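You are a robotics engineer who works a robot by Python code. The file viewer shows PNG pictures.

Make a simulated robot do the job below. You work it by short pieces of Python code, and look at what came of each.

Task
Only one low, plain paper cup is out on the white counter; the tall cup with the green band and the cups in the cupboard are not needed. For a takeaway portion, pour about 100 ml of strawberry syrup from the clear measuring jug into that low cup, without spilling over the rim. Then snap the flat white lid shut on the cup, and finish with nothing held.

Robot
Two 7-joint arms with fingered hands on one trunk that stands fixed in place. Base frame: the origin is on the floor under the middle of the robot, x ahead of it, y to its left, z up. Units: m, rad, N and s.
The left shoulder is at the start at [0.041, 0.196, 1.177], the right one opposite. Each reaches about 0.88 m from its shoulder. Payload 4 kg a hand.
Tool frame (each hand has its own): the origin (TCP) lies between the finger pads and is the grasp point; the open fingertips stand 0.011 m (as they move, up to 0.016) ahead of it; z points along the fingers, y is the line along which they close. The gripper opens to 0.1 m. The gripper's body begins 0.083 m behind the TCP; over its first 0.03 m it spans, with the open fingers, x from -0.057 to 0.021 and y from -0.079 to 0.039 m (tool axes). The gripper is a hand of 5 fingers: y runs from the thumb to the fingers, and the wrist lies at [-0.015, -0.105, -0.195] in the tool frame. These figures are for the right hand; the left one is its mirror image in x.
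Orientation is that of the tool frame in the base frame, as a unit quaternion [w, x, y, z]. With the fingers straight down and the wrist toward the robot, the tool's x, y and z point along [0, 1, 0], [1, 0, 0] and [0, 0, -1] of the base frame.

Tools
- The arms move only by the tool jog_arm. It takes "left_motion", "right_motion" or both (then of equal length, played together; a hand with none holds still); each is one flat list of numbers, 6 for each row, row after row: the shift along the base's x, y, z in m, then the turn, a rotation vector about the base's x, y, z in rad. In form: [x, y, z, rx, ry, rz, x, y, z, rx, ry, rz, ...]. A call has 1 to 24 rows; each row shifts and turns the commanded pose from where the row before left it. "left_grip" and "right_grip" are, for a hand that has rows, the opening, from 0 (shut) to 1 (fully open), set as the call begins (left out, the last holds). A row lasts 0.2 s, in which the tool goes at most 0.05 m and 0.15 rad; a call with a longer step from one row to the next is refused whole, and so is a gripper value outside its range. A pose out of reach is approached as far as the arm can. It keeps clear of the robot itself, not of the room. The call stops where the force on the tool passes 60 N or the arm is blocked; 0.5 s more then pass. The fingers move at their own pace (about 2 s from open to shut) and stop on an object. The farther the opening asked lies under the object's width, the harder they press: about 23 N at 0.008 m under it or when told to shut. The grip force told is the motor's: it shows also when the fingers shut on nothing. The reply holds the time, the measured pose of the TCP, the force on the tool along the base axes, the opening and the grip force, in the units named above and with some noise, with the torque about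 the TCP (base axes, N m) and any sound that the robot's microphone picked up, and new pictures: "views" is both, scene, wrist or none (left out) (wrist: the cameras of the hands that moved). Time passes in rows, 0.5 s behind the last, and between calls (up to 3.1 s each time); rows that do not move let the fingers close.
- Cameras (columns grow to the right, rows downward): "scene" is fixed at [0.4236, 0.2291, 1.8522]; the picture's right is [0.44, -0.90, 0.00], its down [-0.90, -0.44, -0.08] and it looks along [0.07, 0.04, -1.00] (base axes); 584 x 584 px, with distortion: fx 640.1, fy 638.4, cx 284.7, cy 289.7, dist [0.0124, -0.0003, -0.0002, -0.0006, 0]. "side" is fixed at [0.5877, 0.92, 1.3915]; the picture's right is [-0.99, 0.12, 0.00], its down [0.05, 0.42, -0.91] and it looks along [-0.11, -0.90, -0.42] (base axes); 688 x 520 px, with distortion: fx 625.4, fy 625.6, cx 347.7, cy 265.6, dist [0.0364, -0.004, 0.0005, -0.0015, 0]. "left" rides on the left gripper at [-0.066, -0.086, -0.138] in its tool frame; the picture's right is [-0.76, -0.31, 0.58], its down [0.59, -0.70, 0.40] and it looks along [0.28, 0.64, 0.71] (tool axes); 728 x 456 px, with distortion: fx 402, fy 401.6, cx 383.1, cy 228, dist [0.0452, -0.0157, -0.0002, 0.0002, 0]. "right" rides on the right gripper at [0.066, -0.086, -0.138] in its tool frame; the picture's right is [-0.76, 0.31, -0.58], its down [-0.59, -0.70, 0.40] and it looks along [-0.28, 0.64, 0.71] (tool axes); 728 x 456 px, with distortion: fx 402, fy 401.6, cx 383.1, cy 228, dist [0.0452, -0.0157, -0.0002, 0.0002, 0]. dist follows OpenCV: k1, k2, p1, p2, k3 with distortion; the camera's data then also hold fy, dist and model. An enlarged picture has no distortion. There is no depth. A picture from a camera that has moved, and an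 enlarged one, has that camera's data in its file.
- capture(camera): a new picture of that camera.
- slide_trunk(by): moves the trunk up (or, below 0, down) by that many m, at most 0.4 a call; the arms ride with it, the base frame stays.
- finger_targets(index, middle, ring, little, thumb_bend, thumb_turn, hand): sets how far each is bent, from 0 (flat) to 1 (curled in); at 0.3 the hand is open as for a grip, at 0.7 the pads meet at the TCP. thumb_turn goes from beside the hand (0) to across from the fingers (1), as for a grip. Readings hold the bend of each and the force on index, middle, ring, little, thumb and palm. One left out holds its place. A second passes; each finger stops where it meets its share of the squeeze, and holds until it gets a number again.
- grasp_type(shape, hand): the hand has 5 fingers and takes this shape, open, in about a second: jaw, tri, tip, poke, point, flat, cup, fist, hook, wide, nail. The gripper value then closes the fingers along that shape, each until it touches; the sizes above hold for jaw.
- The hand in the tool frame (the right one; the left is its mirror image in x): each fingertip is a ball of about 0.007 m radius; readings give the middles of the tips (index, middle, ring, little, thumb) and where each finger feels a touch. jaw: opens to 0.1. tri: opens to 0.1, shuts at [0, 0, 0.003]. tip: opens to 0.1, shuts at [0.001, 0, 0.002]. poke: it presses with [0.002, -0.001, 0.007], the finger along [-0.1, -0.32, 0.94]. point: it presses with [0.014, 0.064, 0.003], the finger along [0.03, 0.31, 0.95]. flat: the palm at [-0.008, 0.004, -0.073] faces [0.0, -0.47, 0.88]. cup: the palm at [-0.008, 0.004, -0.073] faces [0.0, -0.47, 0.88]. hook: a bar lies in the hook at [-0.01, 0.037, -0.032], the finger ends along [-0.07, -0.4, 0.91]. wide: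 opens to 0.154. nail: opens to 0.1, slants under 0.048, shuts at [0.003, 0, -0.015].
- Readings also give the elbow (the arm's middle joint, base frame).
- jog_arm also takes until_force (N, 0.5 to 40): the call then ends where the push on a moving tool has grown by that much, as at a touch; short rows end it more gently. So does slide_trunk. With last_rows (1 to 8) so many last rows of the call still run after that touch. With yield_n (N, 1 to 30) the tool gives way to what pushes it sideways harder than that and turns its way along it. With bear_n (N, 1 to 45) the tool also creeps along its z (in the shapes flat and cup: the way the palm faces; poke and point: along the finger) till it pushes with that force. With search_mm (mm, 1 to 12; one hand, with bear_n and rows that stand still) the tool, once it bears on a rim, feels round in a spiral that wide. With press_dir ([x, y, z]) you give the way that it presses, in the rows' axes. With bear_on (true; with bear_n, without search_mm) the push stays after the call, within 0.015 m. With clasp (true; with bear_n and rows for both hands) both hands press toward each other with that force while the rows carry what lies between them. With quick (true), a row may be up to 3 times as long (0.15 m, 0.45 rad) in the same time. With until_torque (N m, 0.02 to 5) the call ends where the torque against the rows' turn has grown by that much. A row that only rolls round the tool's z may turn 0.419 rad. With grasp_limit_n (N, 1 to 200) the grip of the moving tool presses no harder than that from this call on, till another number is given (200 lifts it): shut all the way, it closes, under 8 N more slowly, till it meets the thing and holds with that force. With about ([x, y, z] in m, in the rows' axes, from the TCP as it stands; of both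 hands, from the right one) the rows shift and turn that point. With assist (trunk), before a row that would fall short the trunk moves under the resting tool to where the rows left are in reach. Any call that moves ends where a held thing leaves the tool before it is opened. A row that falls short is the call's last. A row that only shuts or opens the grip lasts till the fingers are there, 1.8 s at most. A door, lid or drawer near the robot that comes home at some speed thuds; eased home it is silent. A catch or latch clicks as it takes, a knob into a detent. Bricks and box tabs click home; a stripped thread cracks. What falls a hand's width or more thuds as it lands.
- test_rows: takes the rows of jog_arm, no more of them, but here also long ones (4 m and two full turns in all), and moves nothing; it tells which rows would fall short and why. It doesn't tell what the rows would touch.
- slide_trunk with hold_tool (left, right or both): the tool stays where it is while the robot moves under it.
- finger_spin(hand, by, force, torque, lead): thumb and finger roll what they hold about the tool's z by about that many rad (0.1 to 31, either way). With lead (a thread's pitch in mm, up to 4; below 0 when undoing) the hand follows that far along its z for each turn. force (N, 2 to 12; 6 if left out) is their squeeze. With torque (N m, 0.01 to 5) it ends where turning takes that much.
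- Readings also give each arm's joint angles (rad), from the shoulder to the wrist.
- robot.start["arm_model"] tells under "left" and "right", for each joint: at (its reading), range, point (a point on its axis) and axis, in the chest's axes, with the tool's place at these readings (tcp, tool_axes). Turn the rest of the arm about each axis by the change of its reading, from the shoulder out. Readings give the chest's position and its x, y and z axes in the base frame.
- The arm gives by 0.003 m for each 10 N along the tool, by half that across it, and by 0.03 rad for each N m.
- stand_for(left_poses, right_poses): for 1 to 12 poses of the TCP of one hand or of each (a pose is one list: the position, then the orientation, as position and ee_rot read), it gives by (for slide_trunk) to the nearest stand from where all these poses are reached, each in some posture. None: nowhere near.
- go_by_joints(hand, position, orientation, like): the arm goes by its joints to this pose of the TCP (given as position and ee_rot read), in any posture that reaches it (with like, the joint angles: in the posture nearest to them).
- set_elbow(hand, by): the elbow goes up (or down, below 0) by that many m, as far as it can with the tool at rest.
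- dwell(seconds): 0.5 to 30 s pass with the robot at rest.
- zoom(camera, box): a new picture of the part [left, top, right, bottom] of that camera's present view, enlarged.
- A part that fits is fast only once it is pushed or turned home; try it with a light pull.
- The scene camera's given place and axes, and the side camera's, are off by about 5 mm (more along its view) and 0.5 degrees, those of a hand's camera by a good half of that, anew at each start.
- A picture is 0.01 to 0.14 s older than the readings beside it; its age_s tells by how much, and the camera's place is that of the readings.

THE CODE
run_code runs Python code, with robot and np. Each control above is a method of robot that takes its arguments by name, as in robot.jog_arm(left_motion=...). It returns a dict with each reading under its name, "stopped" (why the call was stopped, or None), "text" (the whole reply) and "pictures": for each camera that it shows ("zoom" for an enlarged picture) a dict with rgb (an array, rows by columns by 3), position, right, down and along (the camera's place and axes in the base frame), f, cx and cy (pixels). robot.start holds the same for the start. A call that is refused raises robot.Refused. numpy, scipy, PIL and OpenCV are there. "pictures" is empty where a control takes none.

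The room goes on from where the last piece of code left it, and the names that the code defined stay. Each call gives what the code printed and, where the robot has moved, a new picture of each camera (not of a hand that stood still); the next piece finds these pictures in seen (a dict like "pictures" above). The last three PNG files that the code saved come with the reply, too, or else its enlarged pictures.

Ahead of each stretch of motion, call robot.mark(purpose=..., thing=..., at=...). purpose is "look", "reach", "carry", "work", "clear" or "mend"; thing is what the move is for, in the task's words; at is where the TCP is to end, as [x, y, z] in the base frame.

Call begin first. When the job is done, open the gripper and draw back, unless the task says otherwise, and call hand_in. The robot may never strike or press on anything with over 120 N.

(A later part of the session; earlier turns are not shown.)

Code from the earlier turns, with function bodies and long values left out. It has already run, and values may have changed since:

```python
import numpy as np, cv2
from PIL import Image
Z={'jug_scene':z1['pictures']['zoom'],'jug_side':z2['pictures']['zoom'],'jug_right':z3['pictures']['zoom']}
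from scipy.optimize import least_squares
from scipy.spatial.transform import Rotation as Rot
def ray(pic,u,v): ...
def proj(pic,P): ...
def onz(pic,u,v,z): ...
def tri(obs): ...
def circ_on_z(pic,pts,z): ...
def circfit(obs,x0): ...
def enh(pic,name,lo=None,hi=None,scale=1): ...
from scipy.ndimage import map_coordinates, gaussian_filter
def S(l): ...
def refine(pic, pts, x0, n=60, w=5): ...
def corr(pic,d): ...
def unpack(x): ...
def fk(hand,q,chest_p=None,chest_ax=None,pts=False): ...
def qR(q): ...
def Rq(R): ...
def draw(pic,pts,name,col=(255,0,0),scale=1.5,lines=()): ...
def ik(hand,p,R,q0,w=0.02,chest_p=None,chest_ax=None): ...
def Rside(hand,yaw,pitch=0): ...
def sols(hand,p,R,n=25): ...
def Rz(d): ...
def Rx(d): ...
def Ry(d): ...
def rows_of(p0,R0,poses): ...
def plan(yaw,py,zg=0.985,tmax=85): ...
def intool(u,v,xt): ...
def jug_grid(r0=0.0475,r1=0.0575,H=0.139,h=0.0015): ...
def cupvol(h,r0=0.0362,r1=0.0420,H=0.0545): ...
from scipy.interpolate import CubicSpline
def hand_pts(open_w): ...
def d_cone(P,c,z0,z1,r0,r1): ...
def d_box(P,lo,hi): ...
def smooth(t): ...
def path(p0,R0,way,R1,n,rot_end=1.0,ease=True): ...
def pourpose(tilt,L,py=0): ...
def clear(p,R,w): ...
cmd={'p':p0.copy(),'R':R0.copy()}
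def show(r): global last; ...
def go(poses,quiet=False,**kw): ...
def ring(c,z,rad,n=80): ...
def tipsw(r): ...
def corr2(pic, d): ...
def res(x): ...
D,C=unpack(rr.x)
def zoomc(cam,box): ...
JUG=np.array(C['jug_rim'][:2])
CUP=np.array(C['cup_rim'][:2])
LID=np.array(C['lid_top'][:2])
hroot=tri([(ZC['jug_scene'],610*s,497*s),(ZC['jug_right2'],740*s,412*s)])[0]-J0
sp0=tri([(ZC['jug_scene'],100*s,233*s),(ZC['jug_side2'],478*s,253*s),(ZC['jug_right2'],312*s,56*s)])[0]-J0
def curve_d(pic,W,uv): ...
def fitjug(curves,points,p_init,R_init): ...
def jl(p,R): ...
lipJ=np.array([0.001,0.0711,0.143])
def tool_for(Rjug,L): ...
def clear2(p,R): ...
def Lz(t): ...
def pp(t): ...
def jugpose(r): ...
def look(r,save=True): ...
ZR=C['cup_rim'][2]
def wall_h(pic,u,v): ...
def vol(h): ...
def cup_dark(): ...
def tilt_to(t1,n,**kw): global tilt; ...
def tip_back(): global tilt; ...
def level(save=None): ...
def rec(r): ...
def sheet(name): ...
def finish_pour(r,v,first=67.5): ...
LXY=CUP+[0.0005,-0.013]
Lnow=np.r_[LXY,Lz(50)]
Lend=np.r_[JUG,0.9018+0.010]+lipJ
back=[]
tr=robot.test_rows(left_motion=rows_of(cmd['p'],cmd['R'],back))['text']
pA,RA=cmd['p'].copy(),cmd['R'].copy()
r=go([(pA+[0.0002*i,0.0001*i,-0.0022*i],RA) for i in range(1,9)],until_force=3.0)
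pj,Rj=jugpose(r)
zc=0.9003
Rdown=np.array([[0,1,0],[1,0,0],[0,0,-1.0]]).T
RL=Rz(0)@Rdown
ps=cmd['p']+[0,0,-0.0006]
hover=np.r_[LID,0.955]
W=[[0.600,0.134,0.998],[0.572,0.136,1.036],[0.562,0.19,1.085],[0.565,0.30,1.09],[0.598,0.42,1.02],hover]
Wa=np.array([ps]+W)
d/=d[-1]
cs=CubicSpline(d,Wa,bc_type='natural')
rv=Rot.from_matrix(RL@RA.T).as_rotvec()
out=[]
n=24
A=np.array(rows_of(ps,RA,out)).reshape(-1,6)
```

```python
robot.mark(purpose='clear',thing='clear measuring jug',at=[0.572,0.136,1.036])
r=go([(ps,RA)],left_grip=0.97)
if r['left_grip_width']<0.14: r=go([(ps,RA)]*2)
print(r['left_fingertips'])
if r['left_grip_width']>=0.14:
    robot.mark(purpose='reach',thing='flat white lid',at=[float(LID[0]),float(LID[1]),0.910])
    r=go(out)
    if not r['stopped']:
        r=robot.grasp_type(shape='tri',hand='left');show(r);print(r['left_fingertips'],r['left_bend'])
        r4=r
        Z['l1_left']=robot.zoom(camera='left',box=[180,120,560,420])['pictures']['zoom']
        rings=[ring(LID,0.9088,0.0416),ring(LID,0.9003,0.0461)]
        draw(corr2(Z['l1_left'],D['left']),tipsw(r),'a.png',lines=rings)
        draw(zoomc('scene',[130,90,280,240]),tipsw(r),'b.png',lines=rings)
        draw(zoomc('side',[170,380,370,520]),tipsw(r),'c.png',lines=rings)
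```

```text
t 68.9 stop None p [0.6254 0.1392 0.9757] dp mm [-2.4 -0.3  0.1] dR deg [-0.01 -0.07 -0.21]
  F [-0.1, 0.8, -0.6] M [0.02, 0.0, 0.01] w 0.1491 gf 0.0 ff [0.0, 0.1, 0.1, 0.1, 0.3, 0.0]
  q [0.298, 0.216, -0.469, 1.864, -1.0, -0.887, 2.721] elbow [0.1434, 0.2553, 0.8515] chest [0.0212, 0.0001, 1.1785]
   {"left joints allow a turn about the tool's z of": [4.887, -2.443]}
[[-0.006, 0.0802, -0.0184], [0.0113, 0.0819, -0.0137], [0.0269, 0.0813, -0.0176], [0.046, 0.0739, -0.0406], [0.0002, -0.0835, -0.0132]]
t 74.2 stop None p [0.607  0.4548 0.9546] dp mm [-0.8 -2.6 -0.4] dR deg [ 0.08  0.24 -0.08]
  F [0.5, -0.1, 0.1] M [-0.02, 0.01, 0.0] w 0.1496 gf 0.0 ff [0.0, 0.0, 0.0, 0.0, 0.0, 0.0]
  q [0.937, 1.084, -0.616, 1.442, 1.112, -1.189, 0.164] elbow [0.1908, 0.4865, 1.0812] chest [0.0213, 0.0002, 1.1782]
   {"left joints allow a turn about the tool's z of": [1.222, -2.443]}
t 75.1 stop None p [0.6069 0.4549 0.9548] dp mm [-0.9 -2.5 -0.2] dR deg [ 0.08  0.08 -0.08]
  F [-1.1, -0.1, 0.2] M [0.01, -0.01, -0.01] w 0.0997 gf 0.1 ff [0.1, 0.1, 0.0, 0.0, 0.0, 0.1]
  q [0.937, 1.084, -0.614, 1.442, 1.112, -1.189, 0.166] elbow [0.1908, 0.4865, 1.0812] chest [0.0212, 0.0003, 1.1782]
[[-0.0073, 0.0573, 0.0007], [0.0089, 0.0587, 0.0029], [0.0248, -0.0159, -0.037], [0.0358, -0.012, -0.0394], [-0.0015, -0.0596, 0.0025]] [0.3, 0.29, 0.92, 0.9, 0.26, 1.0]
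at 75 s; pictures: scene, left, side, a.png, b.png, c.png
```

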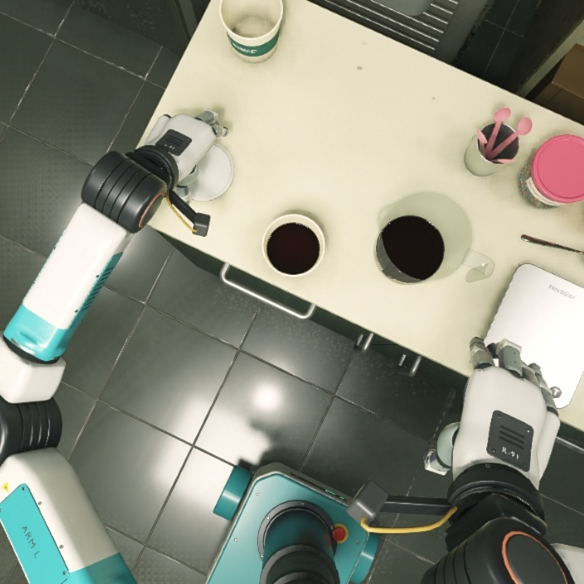

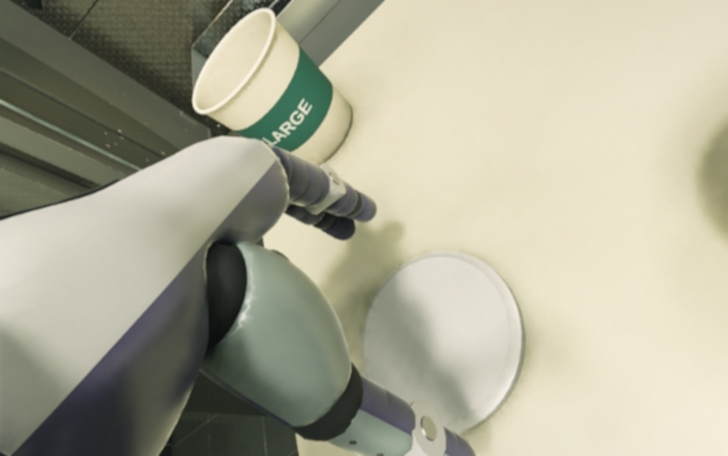

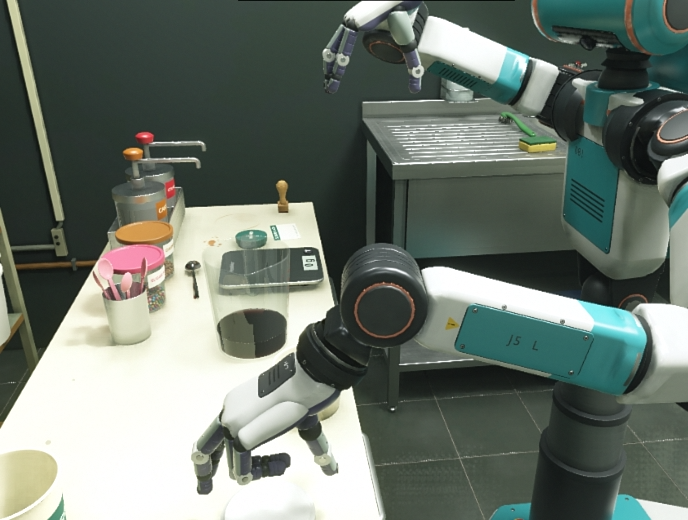

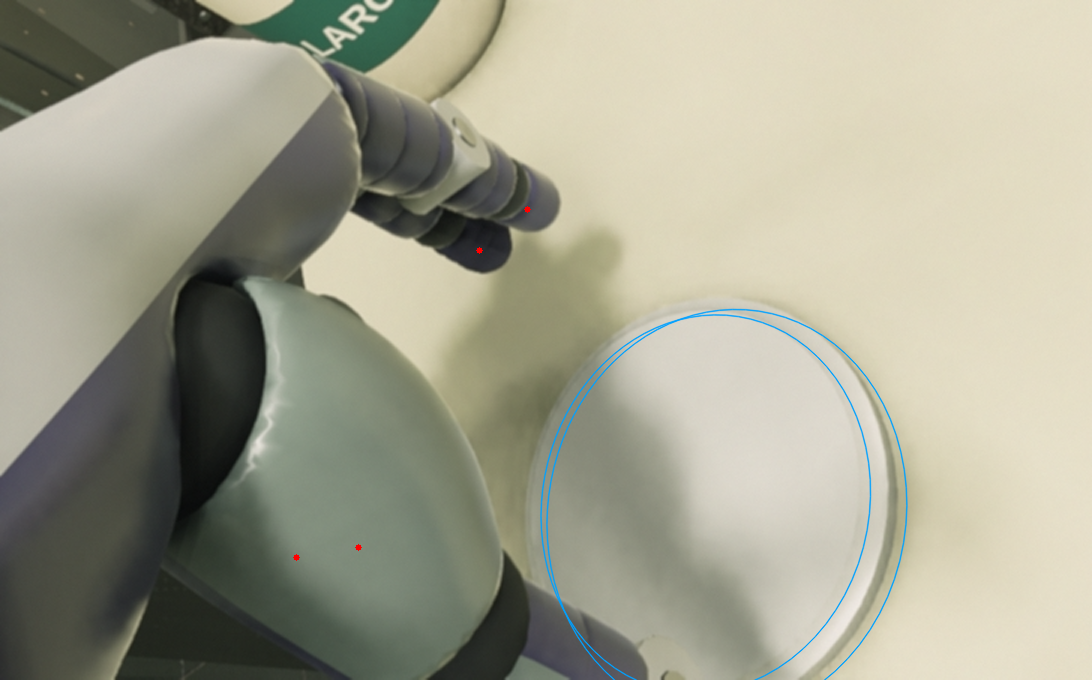

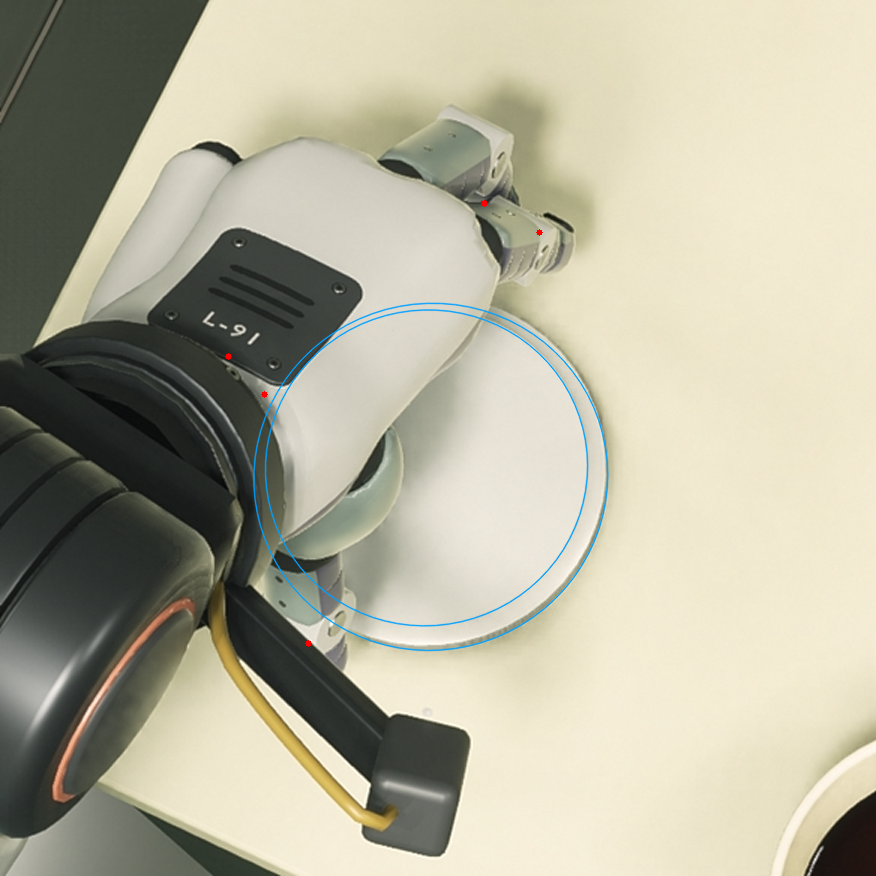

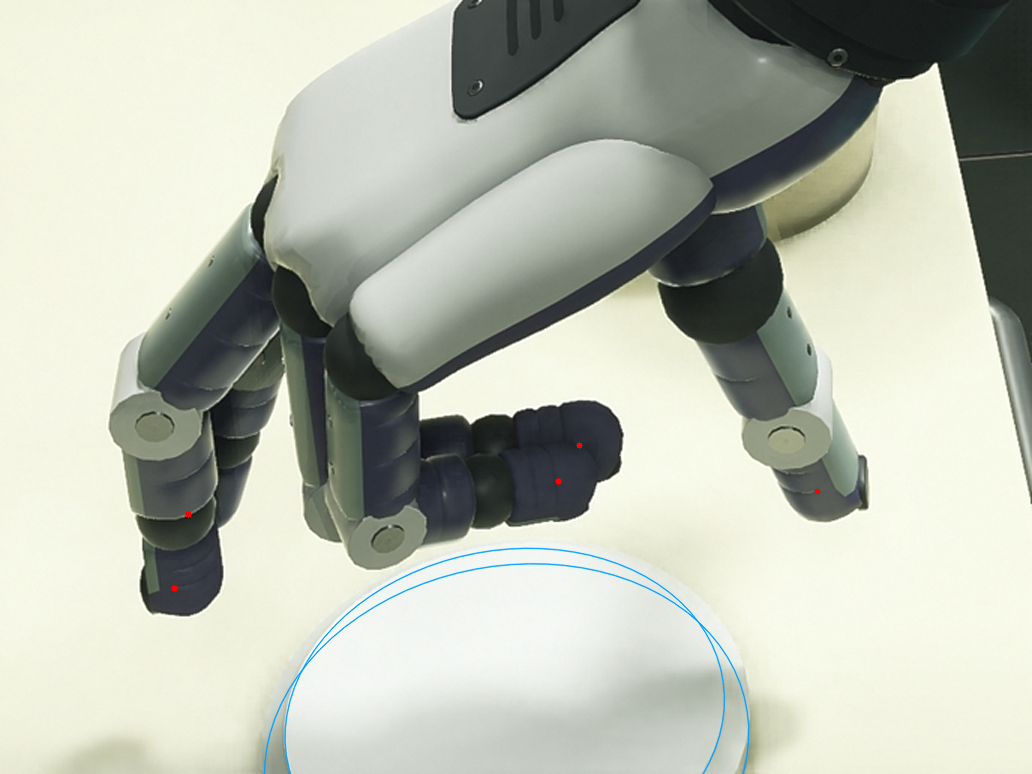

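```python
def edge_ring(pic,c,z,rad,angs,w=8,sign=0,sm=1.2,ch=None):
    a=pic['rgb'].astype(float);g=gaussian_filter(a.mean(2) if ch is None else ch(a),sm);out=[]
    for t in np.radians(angs):
        P=lambda tt,rr:proj(pic,[c[0]+rr*np.cos(tt),c[1]+rr*np.sin(tt),z])[0]
        p=P(t,rad);tg=P(t+.02,rad)-P(t-.02,rad);tg/=np.linalg.norm(tg);nn=np.array([tg[1],-tg[0]])
        if nn@(P(t,rad+.002)-p)<0: nn=-nn
        if not(8<p[0]<g.shape[1]-8 and 8<p[1]<g.shape[0]-8): continue
        ss=np.arange(-w,w+.01,.25)
        pr=np.mean([map_coordinates(g,[p[1]+ss*nn[1]+k*tg[1],p[0]+ss*nn[0]+k*tg[0]],order=1,mode='nearest') for k in range(-3,4)],0)
        d=np.gradient(pr);d=np.abs(d) if sign==0 else d*sign;i=np.argmax(d)
        if 0<i<len(ss)-1: out.append(tuple(p+ss[i]*nn))
    return out
# jug level before and after, side camera
b=zoomc('side',[195,232,305,365]);a=zoomc('scene',[360,170,510,320])
ptsS=edge_ring(a,JUG,0.93,0.049,np.arange(-90,60,15),w=14,sign=1);print('scene',circ_on_z(a,ptsS,0.93))
draw(b,[],'b.png',lines=[ring(JUG,0.9018,0.0497)])
Z['l2_left']=robot.zoom(camera='left',box=[340,235,560,450])['pictures']['zoom']
c=corr2(Z['l2_left'],D['left'])
blue=lambda a:a[:,:,2]-0.5*(a[:,:,0]+a[:,:,1])
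pe=edge_ring(c,LID+[0.002,0.003],0.906,0.0461,np.arange(-40,140,12),w=12,sign=-1,ch=blue,sm=2)
pb=edge_ring(c,LID+[0.002,0.003],0.9003,0.0461,np.arange(-170,-70,10),w=10,sign=-1,ch=blue,sm=2)
im=cv2.resize(c['rgb'],None,fx=1.5,fy=1.5,interpolation=cv2.INTER_CUBIC)
for u,v in pe+pb: cv2.circle(im,(int(u*1.5),int(v*1.5)),2,(255,0,0),-1)
Image.fromarray(im).save('a.png')
def fit2(pic,sets,x0):
    def f(x): return np.concatenate([curve_d(pic,ring(x[:2],x[2]+dz,rad,200),np.array(p))*1000 for p,dz,rad in sets])
    q=least_squares(f,x0,loss='soft_l1',x_scale=.001);return q.x,np.round(q.fun,1)
print(fit2(c,[(pe,0.0058,0.0461),(pb,0.0,0.0461)],np.r_[LID,0.9]))
print(fit2(Z['l2_left'],[(pe,0.0058,0.0461),(pb,0.0,0.0461)],np.r_[LID,0.9]))
Z['l2_tips']=robot.zoom(camera='left',box=[290,160,411,260])['pictures']['zoom']
draw(corr2(Z['l2_tips'],D['left']),tipsw(r4),'c.png')
```

```text
scene (array([0.6284781 , 0.12879712, 0.04978562]), np.float64(0.0004116086799951794))
(array([0.61001917, 0.45957173, 0.90067199]), array([ 0.3,  0. , -0.1, -0.1, -0.3, -0.5, -0.5, -0.5, -0.5, -0.5, -0.3,
        1.7,  1.3,  2.6, -0.8, -0.9, -0.9, -0.9,  1.7,  1.8, -0.4, -0.1,
        0.3,  0.7]))
(array([0.60775276, 0.46142109, 0.90155682]), array([ 0.3,  0. , -0. , -0.1, -0.2, -0.5, -0.5, -0.5, -0.5, -0.5, -0.4,
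        1.6,  1.2,  2.5, -0.7, -0.9, -0.9, -0.9,  1.7,  1.8, -0.4, -0.1,
        0.3,  0.7]))
at 75 s; pictures: b.png, a.png, c.png
```

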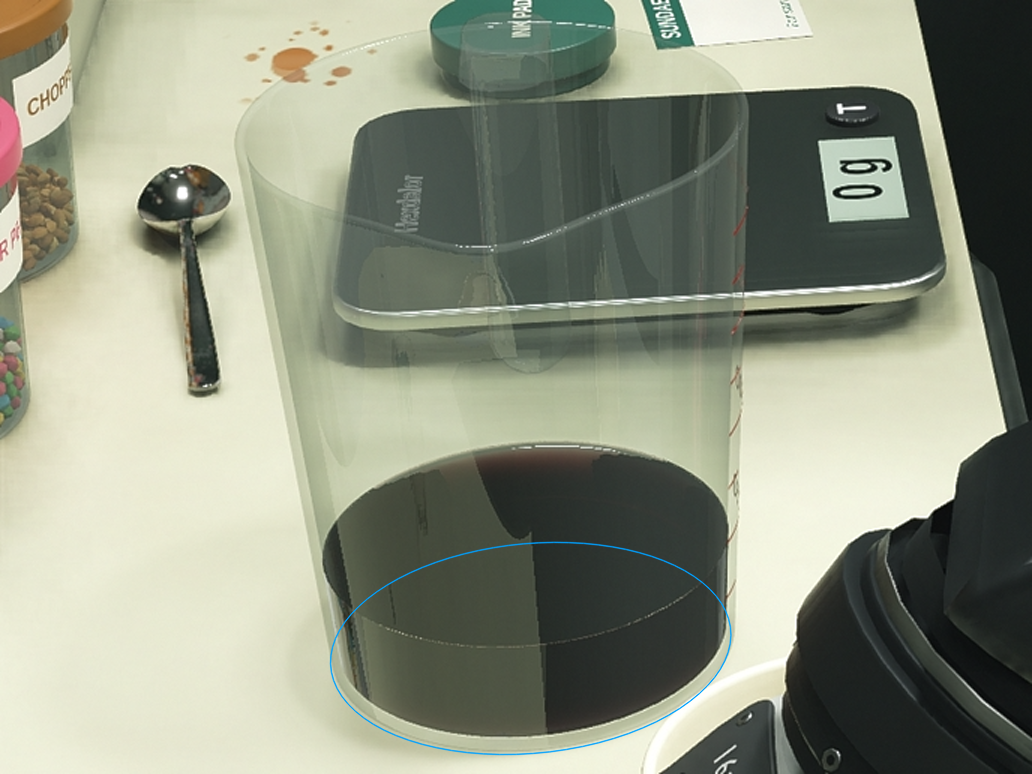

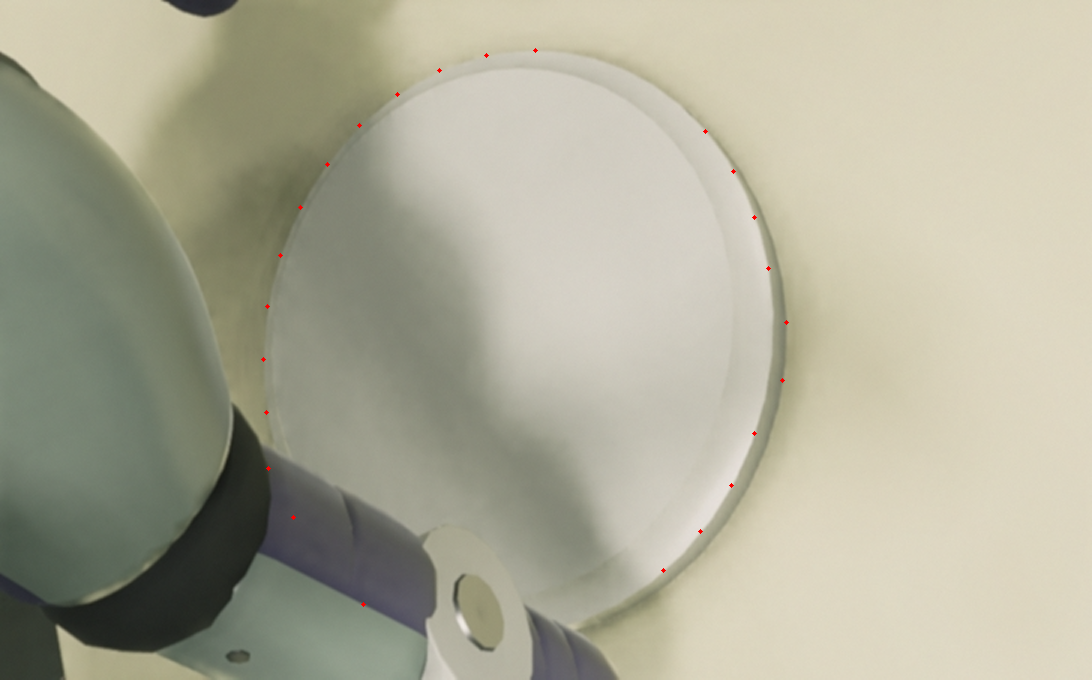

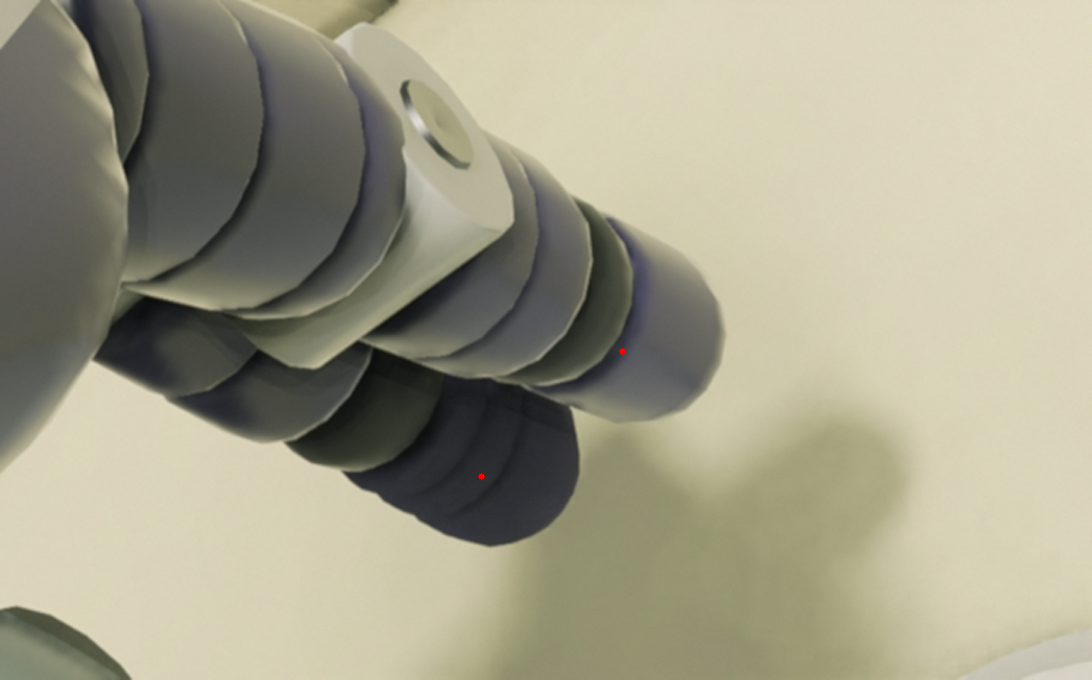

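```python
pb0=corr2(Z['jug_side2'],D['side'])
def lev(pic,pts):
    q=least_squares(lambda x:curve_d(pic,ring(JUG,x[0],0.0504+(x[0]-0.9442)*0.069,200),np.array(S(pts)))*1000,[0.94],x_scale=.001);return q.x[0]
h0=lev(pb0,[(540,400),(500,603)]);h1=lev(b,[(545,443),(505,647)]);print(h0,h1,np.pi*0.04995**2*(h0-h1)*1e6)
LID=np.array([0.6092,0.460]);RG=Rx(9)@Rdown;ct=np.array([0,-0.0005,0.0025])
def lidpose(xy,ztips,R=None):
    R=RG if R is None else R
    return (np.r_[xy,ztips]-R@ct,R)
pT,_=lidpose(LID,zc+0.007+0.013)
r=go(path(cmd['p'],cmd['R'],[(cmd['p']+pT)/2,pT],RG,6),left_grip=1.0)
err=np.array(r['left_position'])-cmd['p'];print('tips',np.round(tipsw(r),4))
tw=tipsw(r);mid=(tw[4]+(tw[0]+tw[1])/2)/2;print('mid',mid)
dxy=LID-mid[:2]
if np.linalg.norm(dxy)<0.005:
    pA=cmd['p'].copy()
    r=go([(pA+np.r_[dxy*min(1,i/3),-0.0018*i],RG) for i in range(1,11)],until_force=2.0)
    print('tips',np.round(tipsw(r),4))
    rings=[ring(LID,0.9088,0.0416),ring(LID,0.9003,0.0461)]
    draw(zoomc('left',[330,150,640,456]),tipsw(r),'a.png',lines=rings)
    draw(zoomc('scene',[140,105,270,235]),[],'b.png')
    draw(zoomc('side',[180,410,350,520]),[],'c.png')
```

```text
0.9439087338204926 0.9315062316905253 97.21430330522833
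t 76.7 stop None p [0.6096 0.4561 0.9231] dp mm [-0.1 -3.5  0.3] dR deg [-0.08 -0.   -0.  ]
  F [1.3, 0.2, 0.0] M [-0.03, 0.02, -0.02] w 0.0997 gf 0.1 ff [0.0, 0.0, 0.0, 0.0, 0.0, 0.0]
  q [0.902, 1.068, -0.675, 1.494, 0.925, -1.155, 0.223] elbow [0.1929, 0.4907, 1.0725] chest [0.0213, 0.0003, 1.1782]
   {"left joints allow a turn about the tool's z of": [1.396, -2.443]}
tips [[0.6644 0.4479 0.922 ]
 [0.6663 0.4664 0.9202]
 [0.5924 0.4737 0.9681]
 [0.5937 0.4814 0.9779]
 [0.5519 0.4565 0.9198]]
mid [0.608625   0.45681898 0.92045449]
t 79.0 stop stopped in row 9 (left hand): the force on the tool changed by as much as was asked; the commanded pose now lies on the row's line, as far along as the tool got p [0.6081 0.4609 0.911 ] dp mm [-2.2 -1.9  6.2] dR deg [-0.08  0.    0.  ]
  F [-0.1, 0.4, -0.6] M [0.01, 0.02, -0.03] w 0.0997 gf 0.0 ff [0.1, 0.1, 0.0, 0.0, 0.0, 0.0]
  q [0.881, 1.065, -0.677, 1.477, 0.922, -1.127, 0.215] elbow [0.1903, 0.4873, 1.0707] chest [0.0212, 0.0002, 1.1781]
   {"left joints allow a turn about the tool's z of": [1.396, -2.443], 'stopped in row 9 (left hand)': "the force on the tool changed by as much as was asked; the commanded pose now lies on the row's line, as far along as the tool got"}
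tips [[0.6629 0.4527 0.9099]
 [0.6648 0.4712 0.9081]
 [0.5909 0.4785 0.956 ]
 [0.5922 0.4862 0.9658]
 [0.5504 0.4613 0.9077]]
at 79 s; pictures: scene, left, side, a.png, b.png, c.png
```

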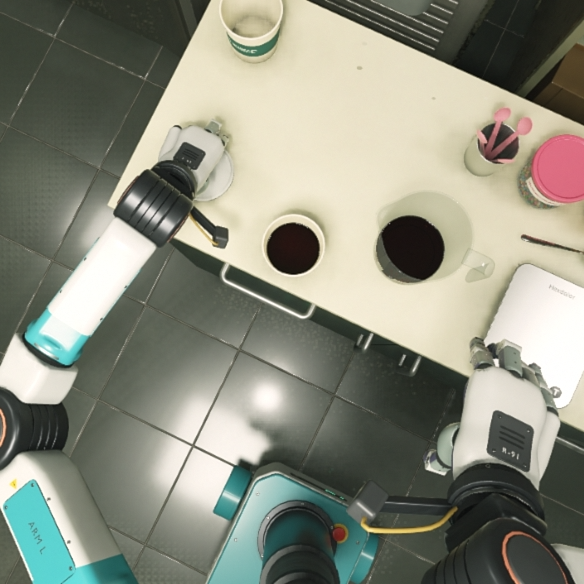

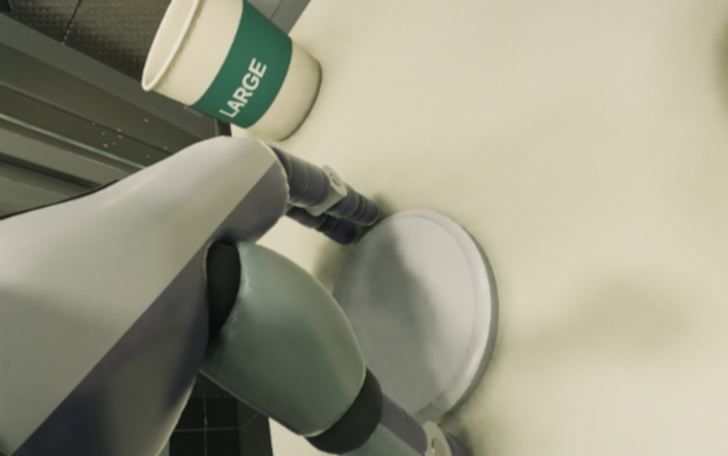

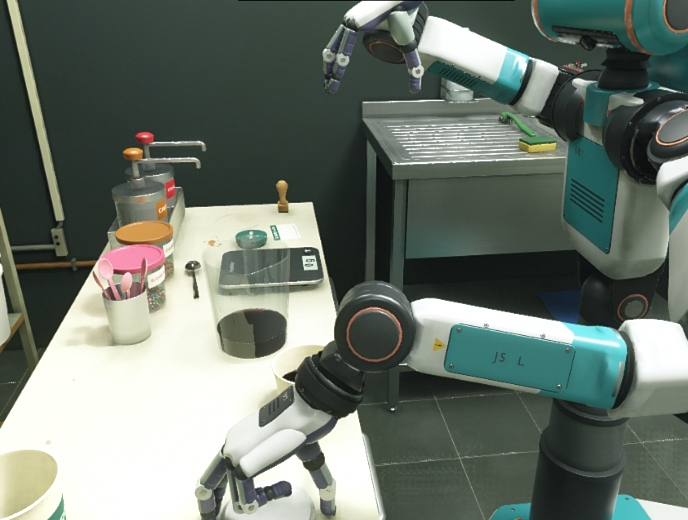

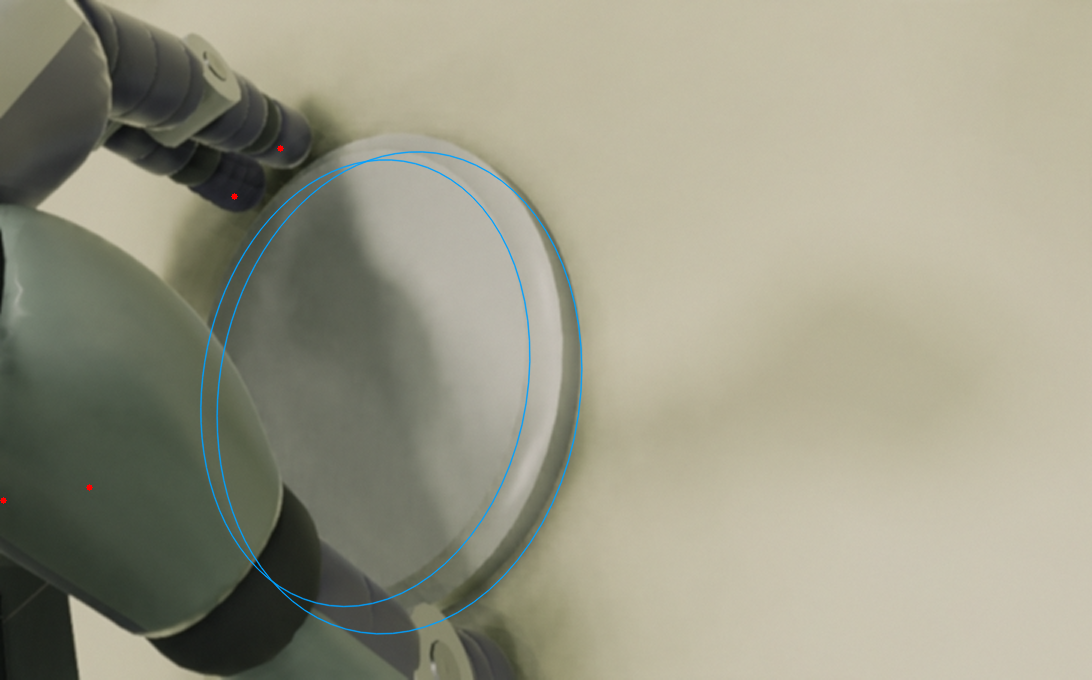

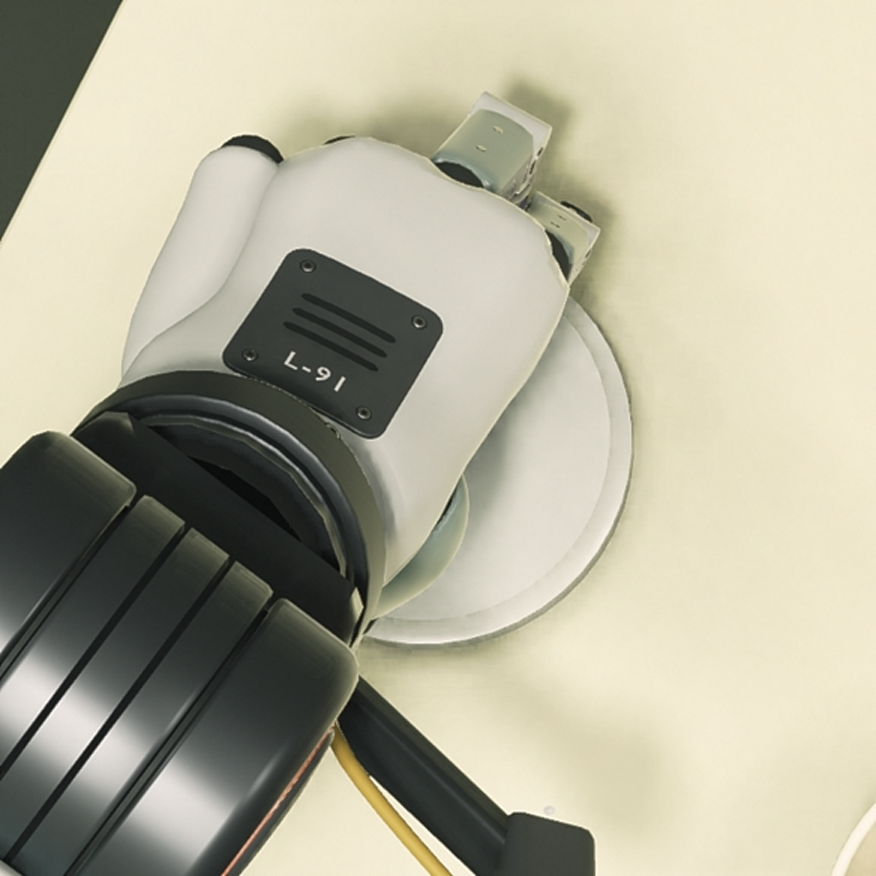

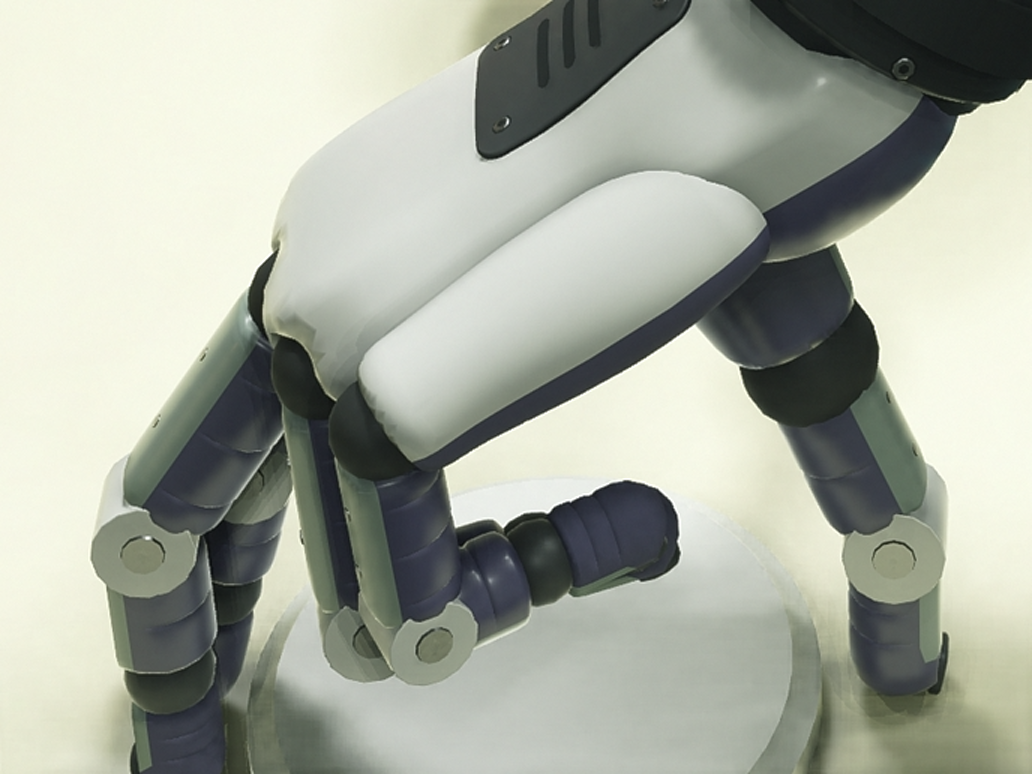

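```python
cmd['p']=np.r_[(pA[:2]+dxy),r['left_position'][2]]
r=go([(cmd['p'].copy(),RG)]*6,left_grip=0.0,grasp_limit_n=9)
print('tips',np.round(tipsw(r),4),r['left_bend'])
draw(zoomc('left',[330,150,640,456]),tipsw(r),'a.png')
draw(zoomc('side',[180,410,350,520]),[],'c.png')
```

```text
t 81.3 stop None p [0.6094 0.4605 0.9123] dp mm [-0.9 -2.3  1.3] dR deg [-0.08  0.01 -0.16]
  F [-0.3, 0.1, 2.9] M [0.0, 0.08, -0.02] w 0.0905 gf 5.2 ff [2.4, 2.1, 0.1, 0.0, 5.3, 0.0]
  q [0.883, 1.065, -0.677, 1.475, 0.923, -1.127, 0.213] elbow [0.1897, 0.4845, 1.0699] chest [0.0211, 0.0001, 1.1782]
   {'left_mean force': [-0.06, 0.11, 2.08], 'left_touch': [[-0.0077, 0.0478, 0.0026], [0.0072, 0.0453, 0.0053], None, None, [-0.0019, -0.0502, 0.006]], 'right_mean force': [-0.07, -0.1, -0.01], "left joints allow a turn about the tool's z of": [1.396, -2.443]}
tips [[0.6621 0.4524 0.9089]
 [0.6606 0.4696 0.9102]
 [0.5903 0.4754 0.9664]
 [0.5925 0.4831 0.9745]
 [0.5553 0.4611 0.9091]] [0.33, 0.35, 0.99, 1.0, 0.33, 0.98]
at 81 s; pictures: scene, left, side, a.png, c.png
```

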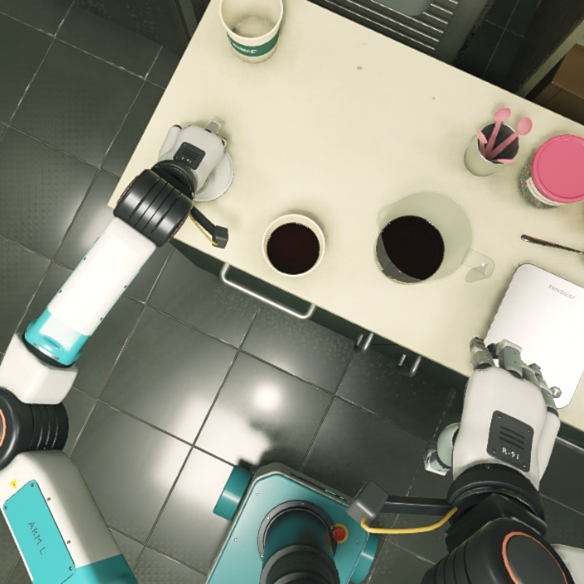

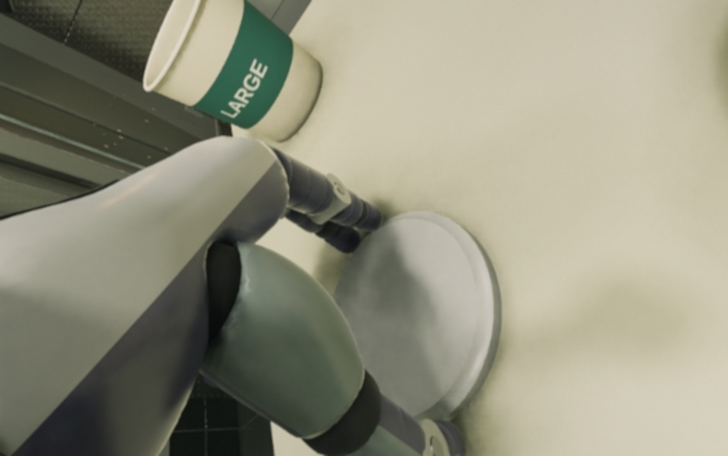

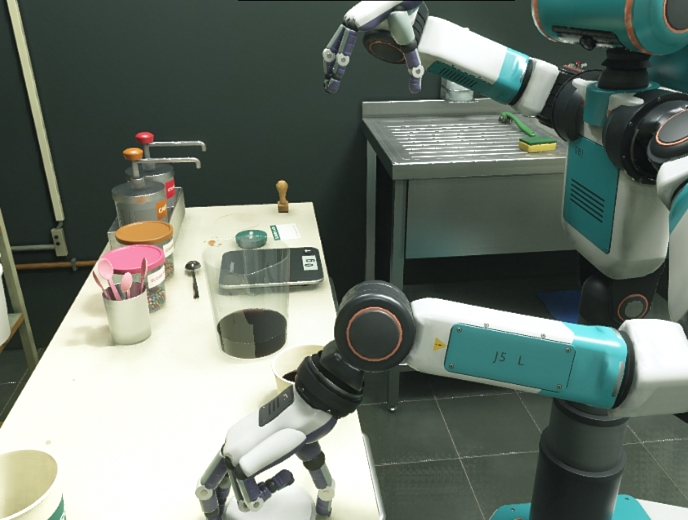

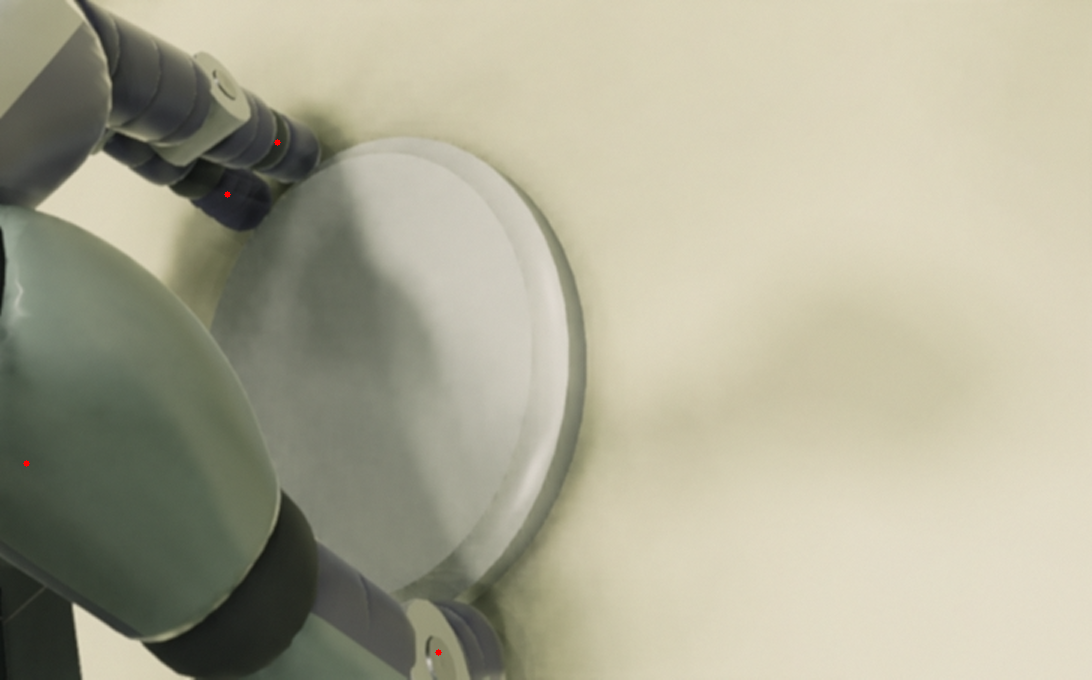

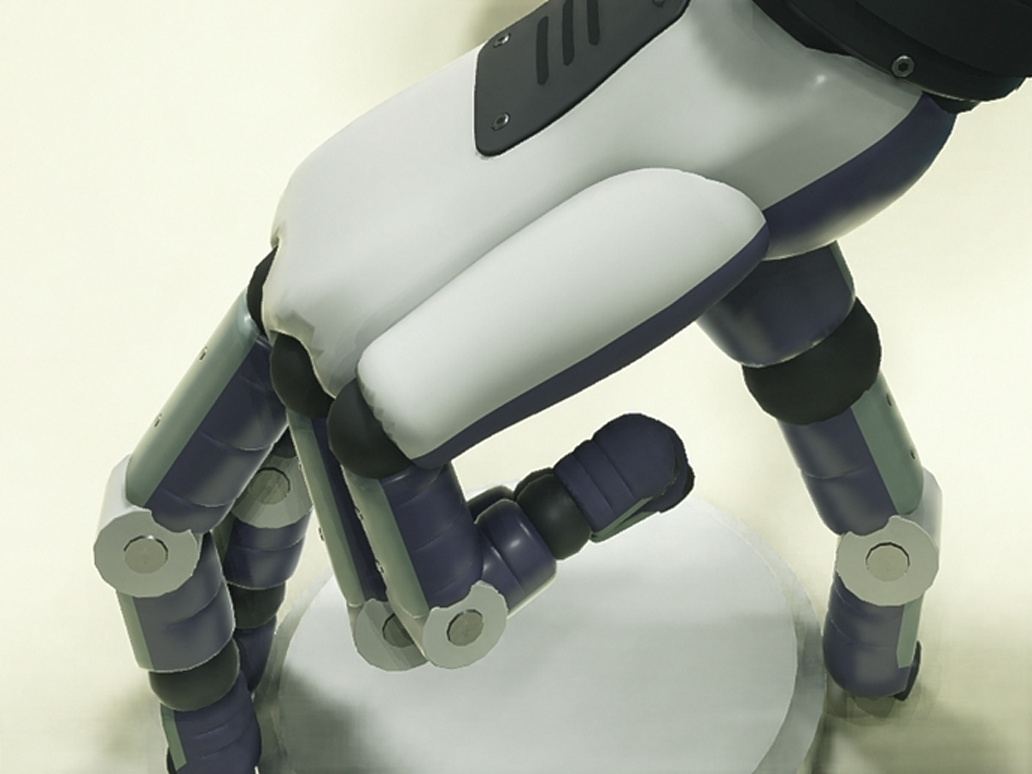

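```python
r5=r
ref=robot.zoom(camera='left',box=[320,195,540,440])['pictures']['zoom']
lid_off=np.r_[LID+[-0.0005,-0.0005],zc]-np.array(r['left_position'])   # lid bottom centre from the TCP, base axes
CUPr=CUP+[0.001,0.002]
pH=np.r_[CUPr,0.961+0.016]-lid_off
pS=cmd['p'].copy()
robot.mark(purpose='carry',thing='flat white lid, onto the low cup',at=[float(a) for a in pH-[0,0,0.021]])
lift=[(pS+[0,0,dz],RG) for dz in(0.002,0.007,0.016)]
way=path(lift[-1][0],RG,[pS+[-0.003,-0.008,0.05],pS+[-0.018,-0.06,0.091],pH+[0.010,0.04,0.016],pH],RG,14)
way=[w for w in way]
print([np.round(p,3).tolist() for p,_ in way])
r=go(lift+way)
r=robot.dwell(seconds=0.5);show(r);r6=r
now=robot.zoom(camera='left',box=[320,195,540,440])['pictures']['zoom']
Image.fromarray(np.hstack([ref['rgb'][:,140:590],now['rgb'][:,140:590]])).resize((1350,684),Image.BICUBIC).save('a.png')
sc=zoomc('scene',[240,190,350,300]);sd=zoomc('side',[245,300,375,430])
rings=[ring(CUP,ZR,0.0447)]
draw(sc,[],'b.png',lines=rings);draw(sd,[],'c.png',lines=rings)
```

```text
[[0.61, 0.462, 0.936], [0.609, 0.459, 0.948], [0.607, 0.454, 0.962], [0.604, 0.445, 0.976], [0.6, 0.43, 0.988], [0.595, 0.412, 0.998], [0.589, 0.392, 1.005], [0.582, 0.372, 1.009], [0.576, 0.352, 1.009], [0.57, 0.334, 1.007], [0.565, 0.318, 1.003], [0.562, 0.304, 0.997], [0.559, 0.293, 0.993], [0.557, 0.286, 0.989]]
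t 83.0 stop stopped in row 7 (left hand): the held thing left the tool; the commanded pose is now the measured one p [0.6071 0.4581 0.9456] dp mm [ 49.8 172.6 -43.4] dR deg [-0.08  0.    0.  ]
  F [0.4, -0.5, 0.6] M [-0.01, -0.04, 0.02] w 0.0635 gf 0.0 ff [0.0, 0.0, 0.1, 0.0, 0.0, 0.1]
  q [0.932, 1.073, -0.656, 1.503, 0.941, -1.203, 0.208] elbow [0.1944, 0.4868, 1.0797] chest [0.0213, 0.0003, 1.1781]
   {"left joints allow a turn about the tool's z of": [1.396, -1.571], 'stopped in row 7 (left hand)': 'the held thing left the tool; the commanded pose is now the measured one'}
t 83.5 stop None p [0.6071 0.4581 0.9458] dp mm [ 49.8 172.6 -43.2] dR deg [-0.08  0.    0.  ]
  F [0.0, -0.3, 0.1] M [-0.02, -0.02, 0.0] w 0.0516 gf 0.0 ff [0.0, 0.1, 0.1, 0.0, 0.0, 0.1]
  q [0.932, 1.073, -0.658, 1.504, 0.941, -1.201, 0.208] elbow [0.1944, 0.4868, 1.0797] chest [0.0212, 0.0002, 1.1782]
   {'left_mean force': [-0.06, -0.14, -0.01], 'right_mean force': [-0.22, -0.38, -0.42]}
at 84 s; pictures: scene, left, side, a.png, b.png, c.png
```

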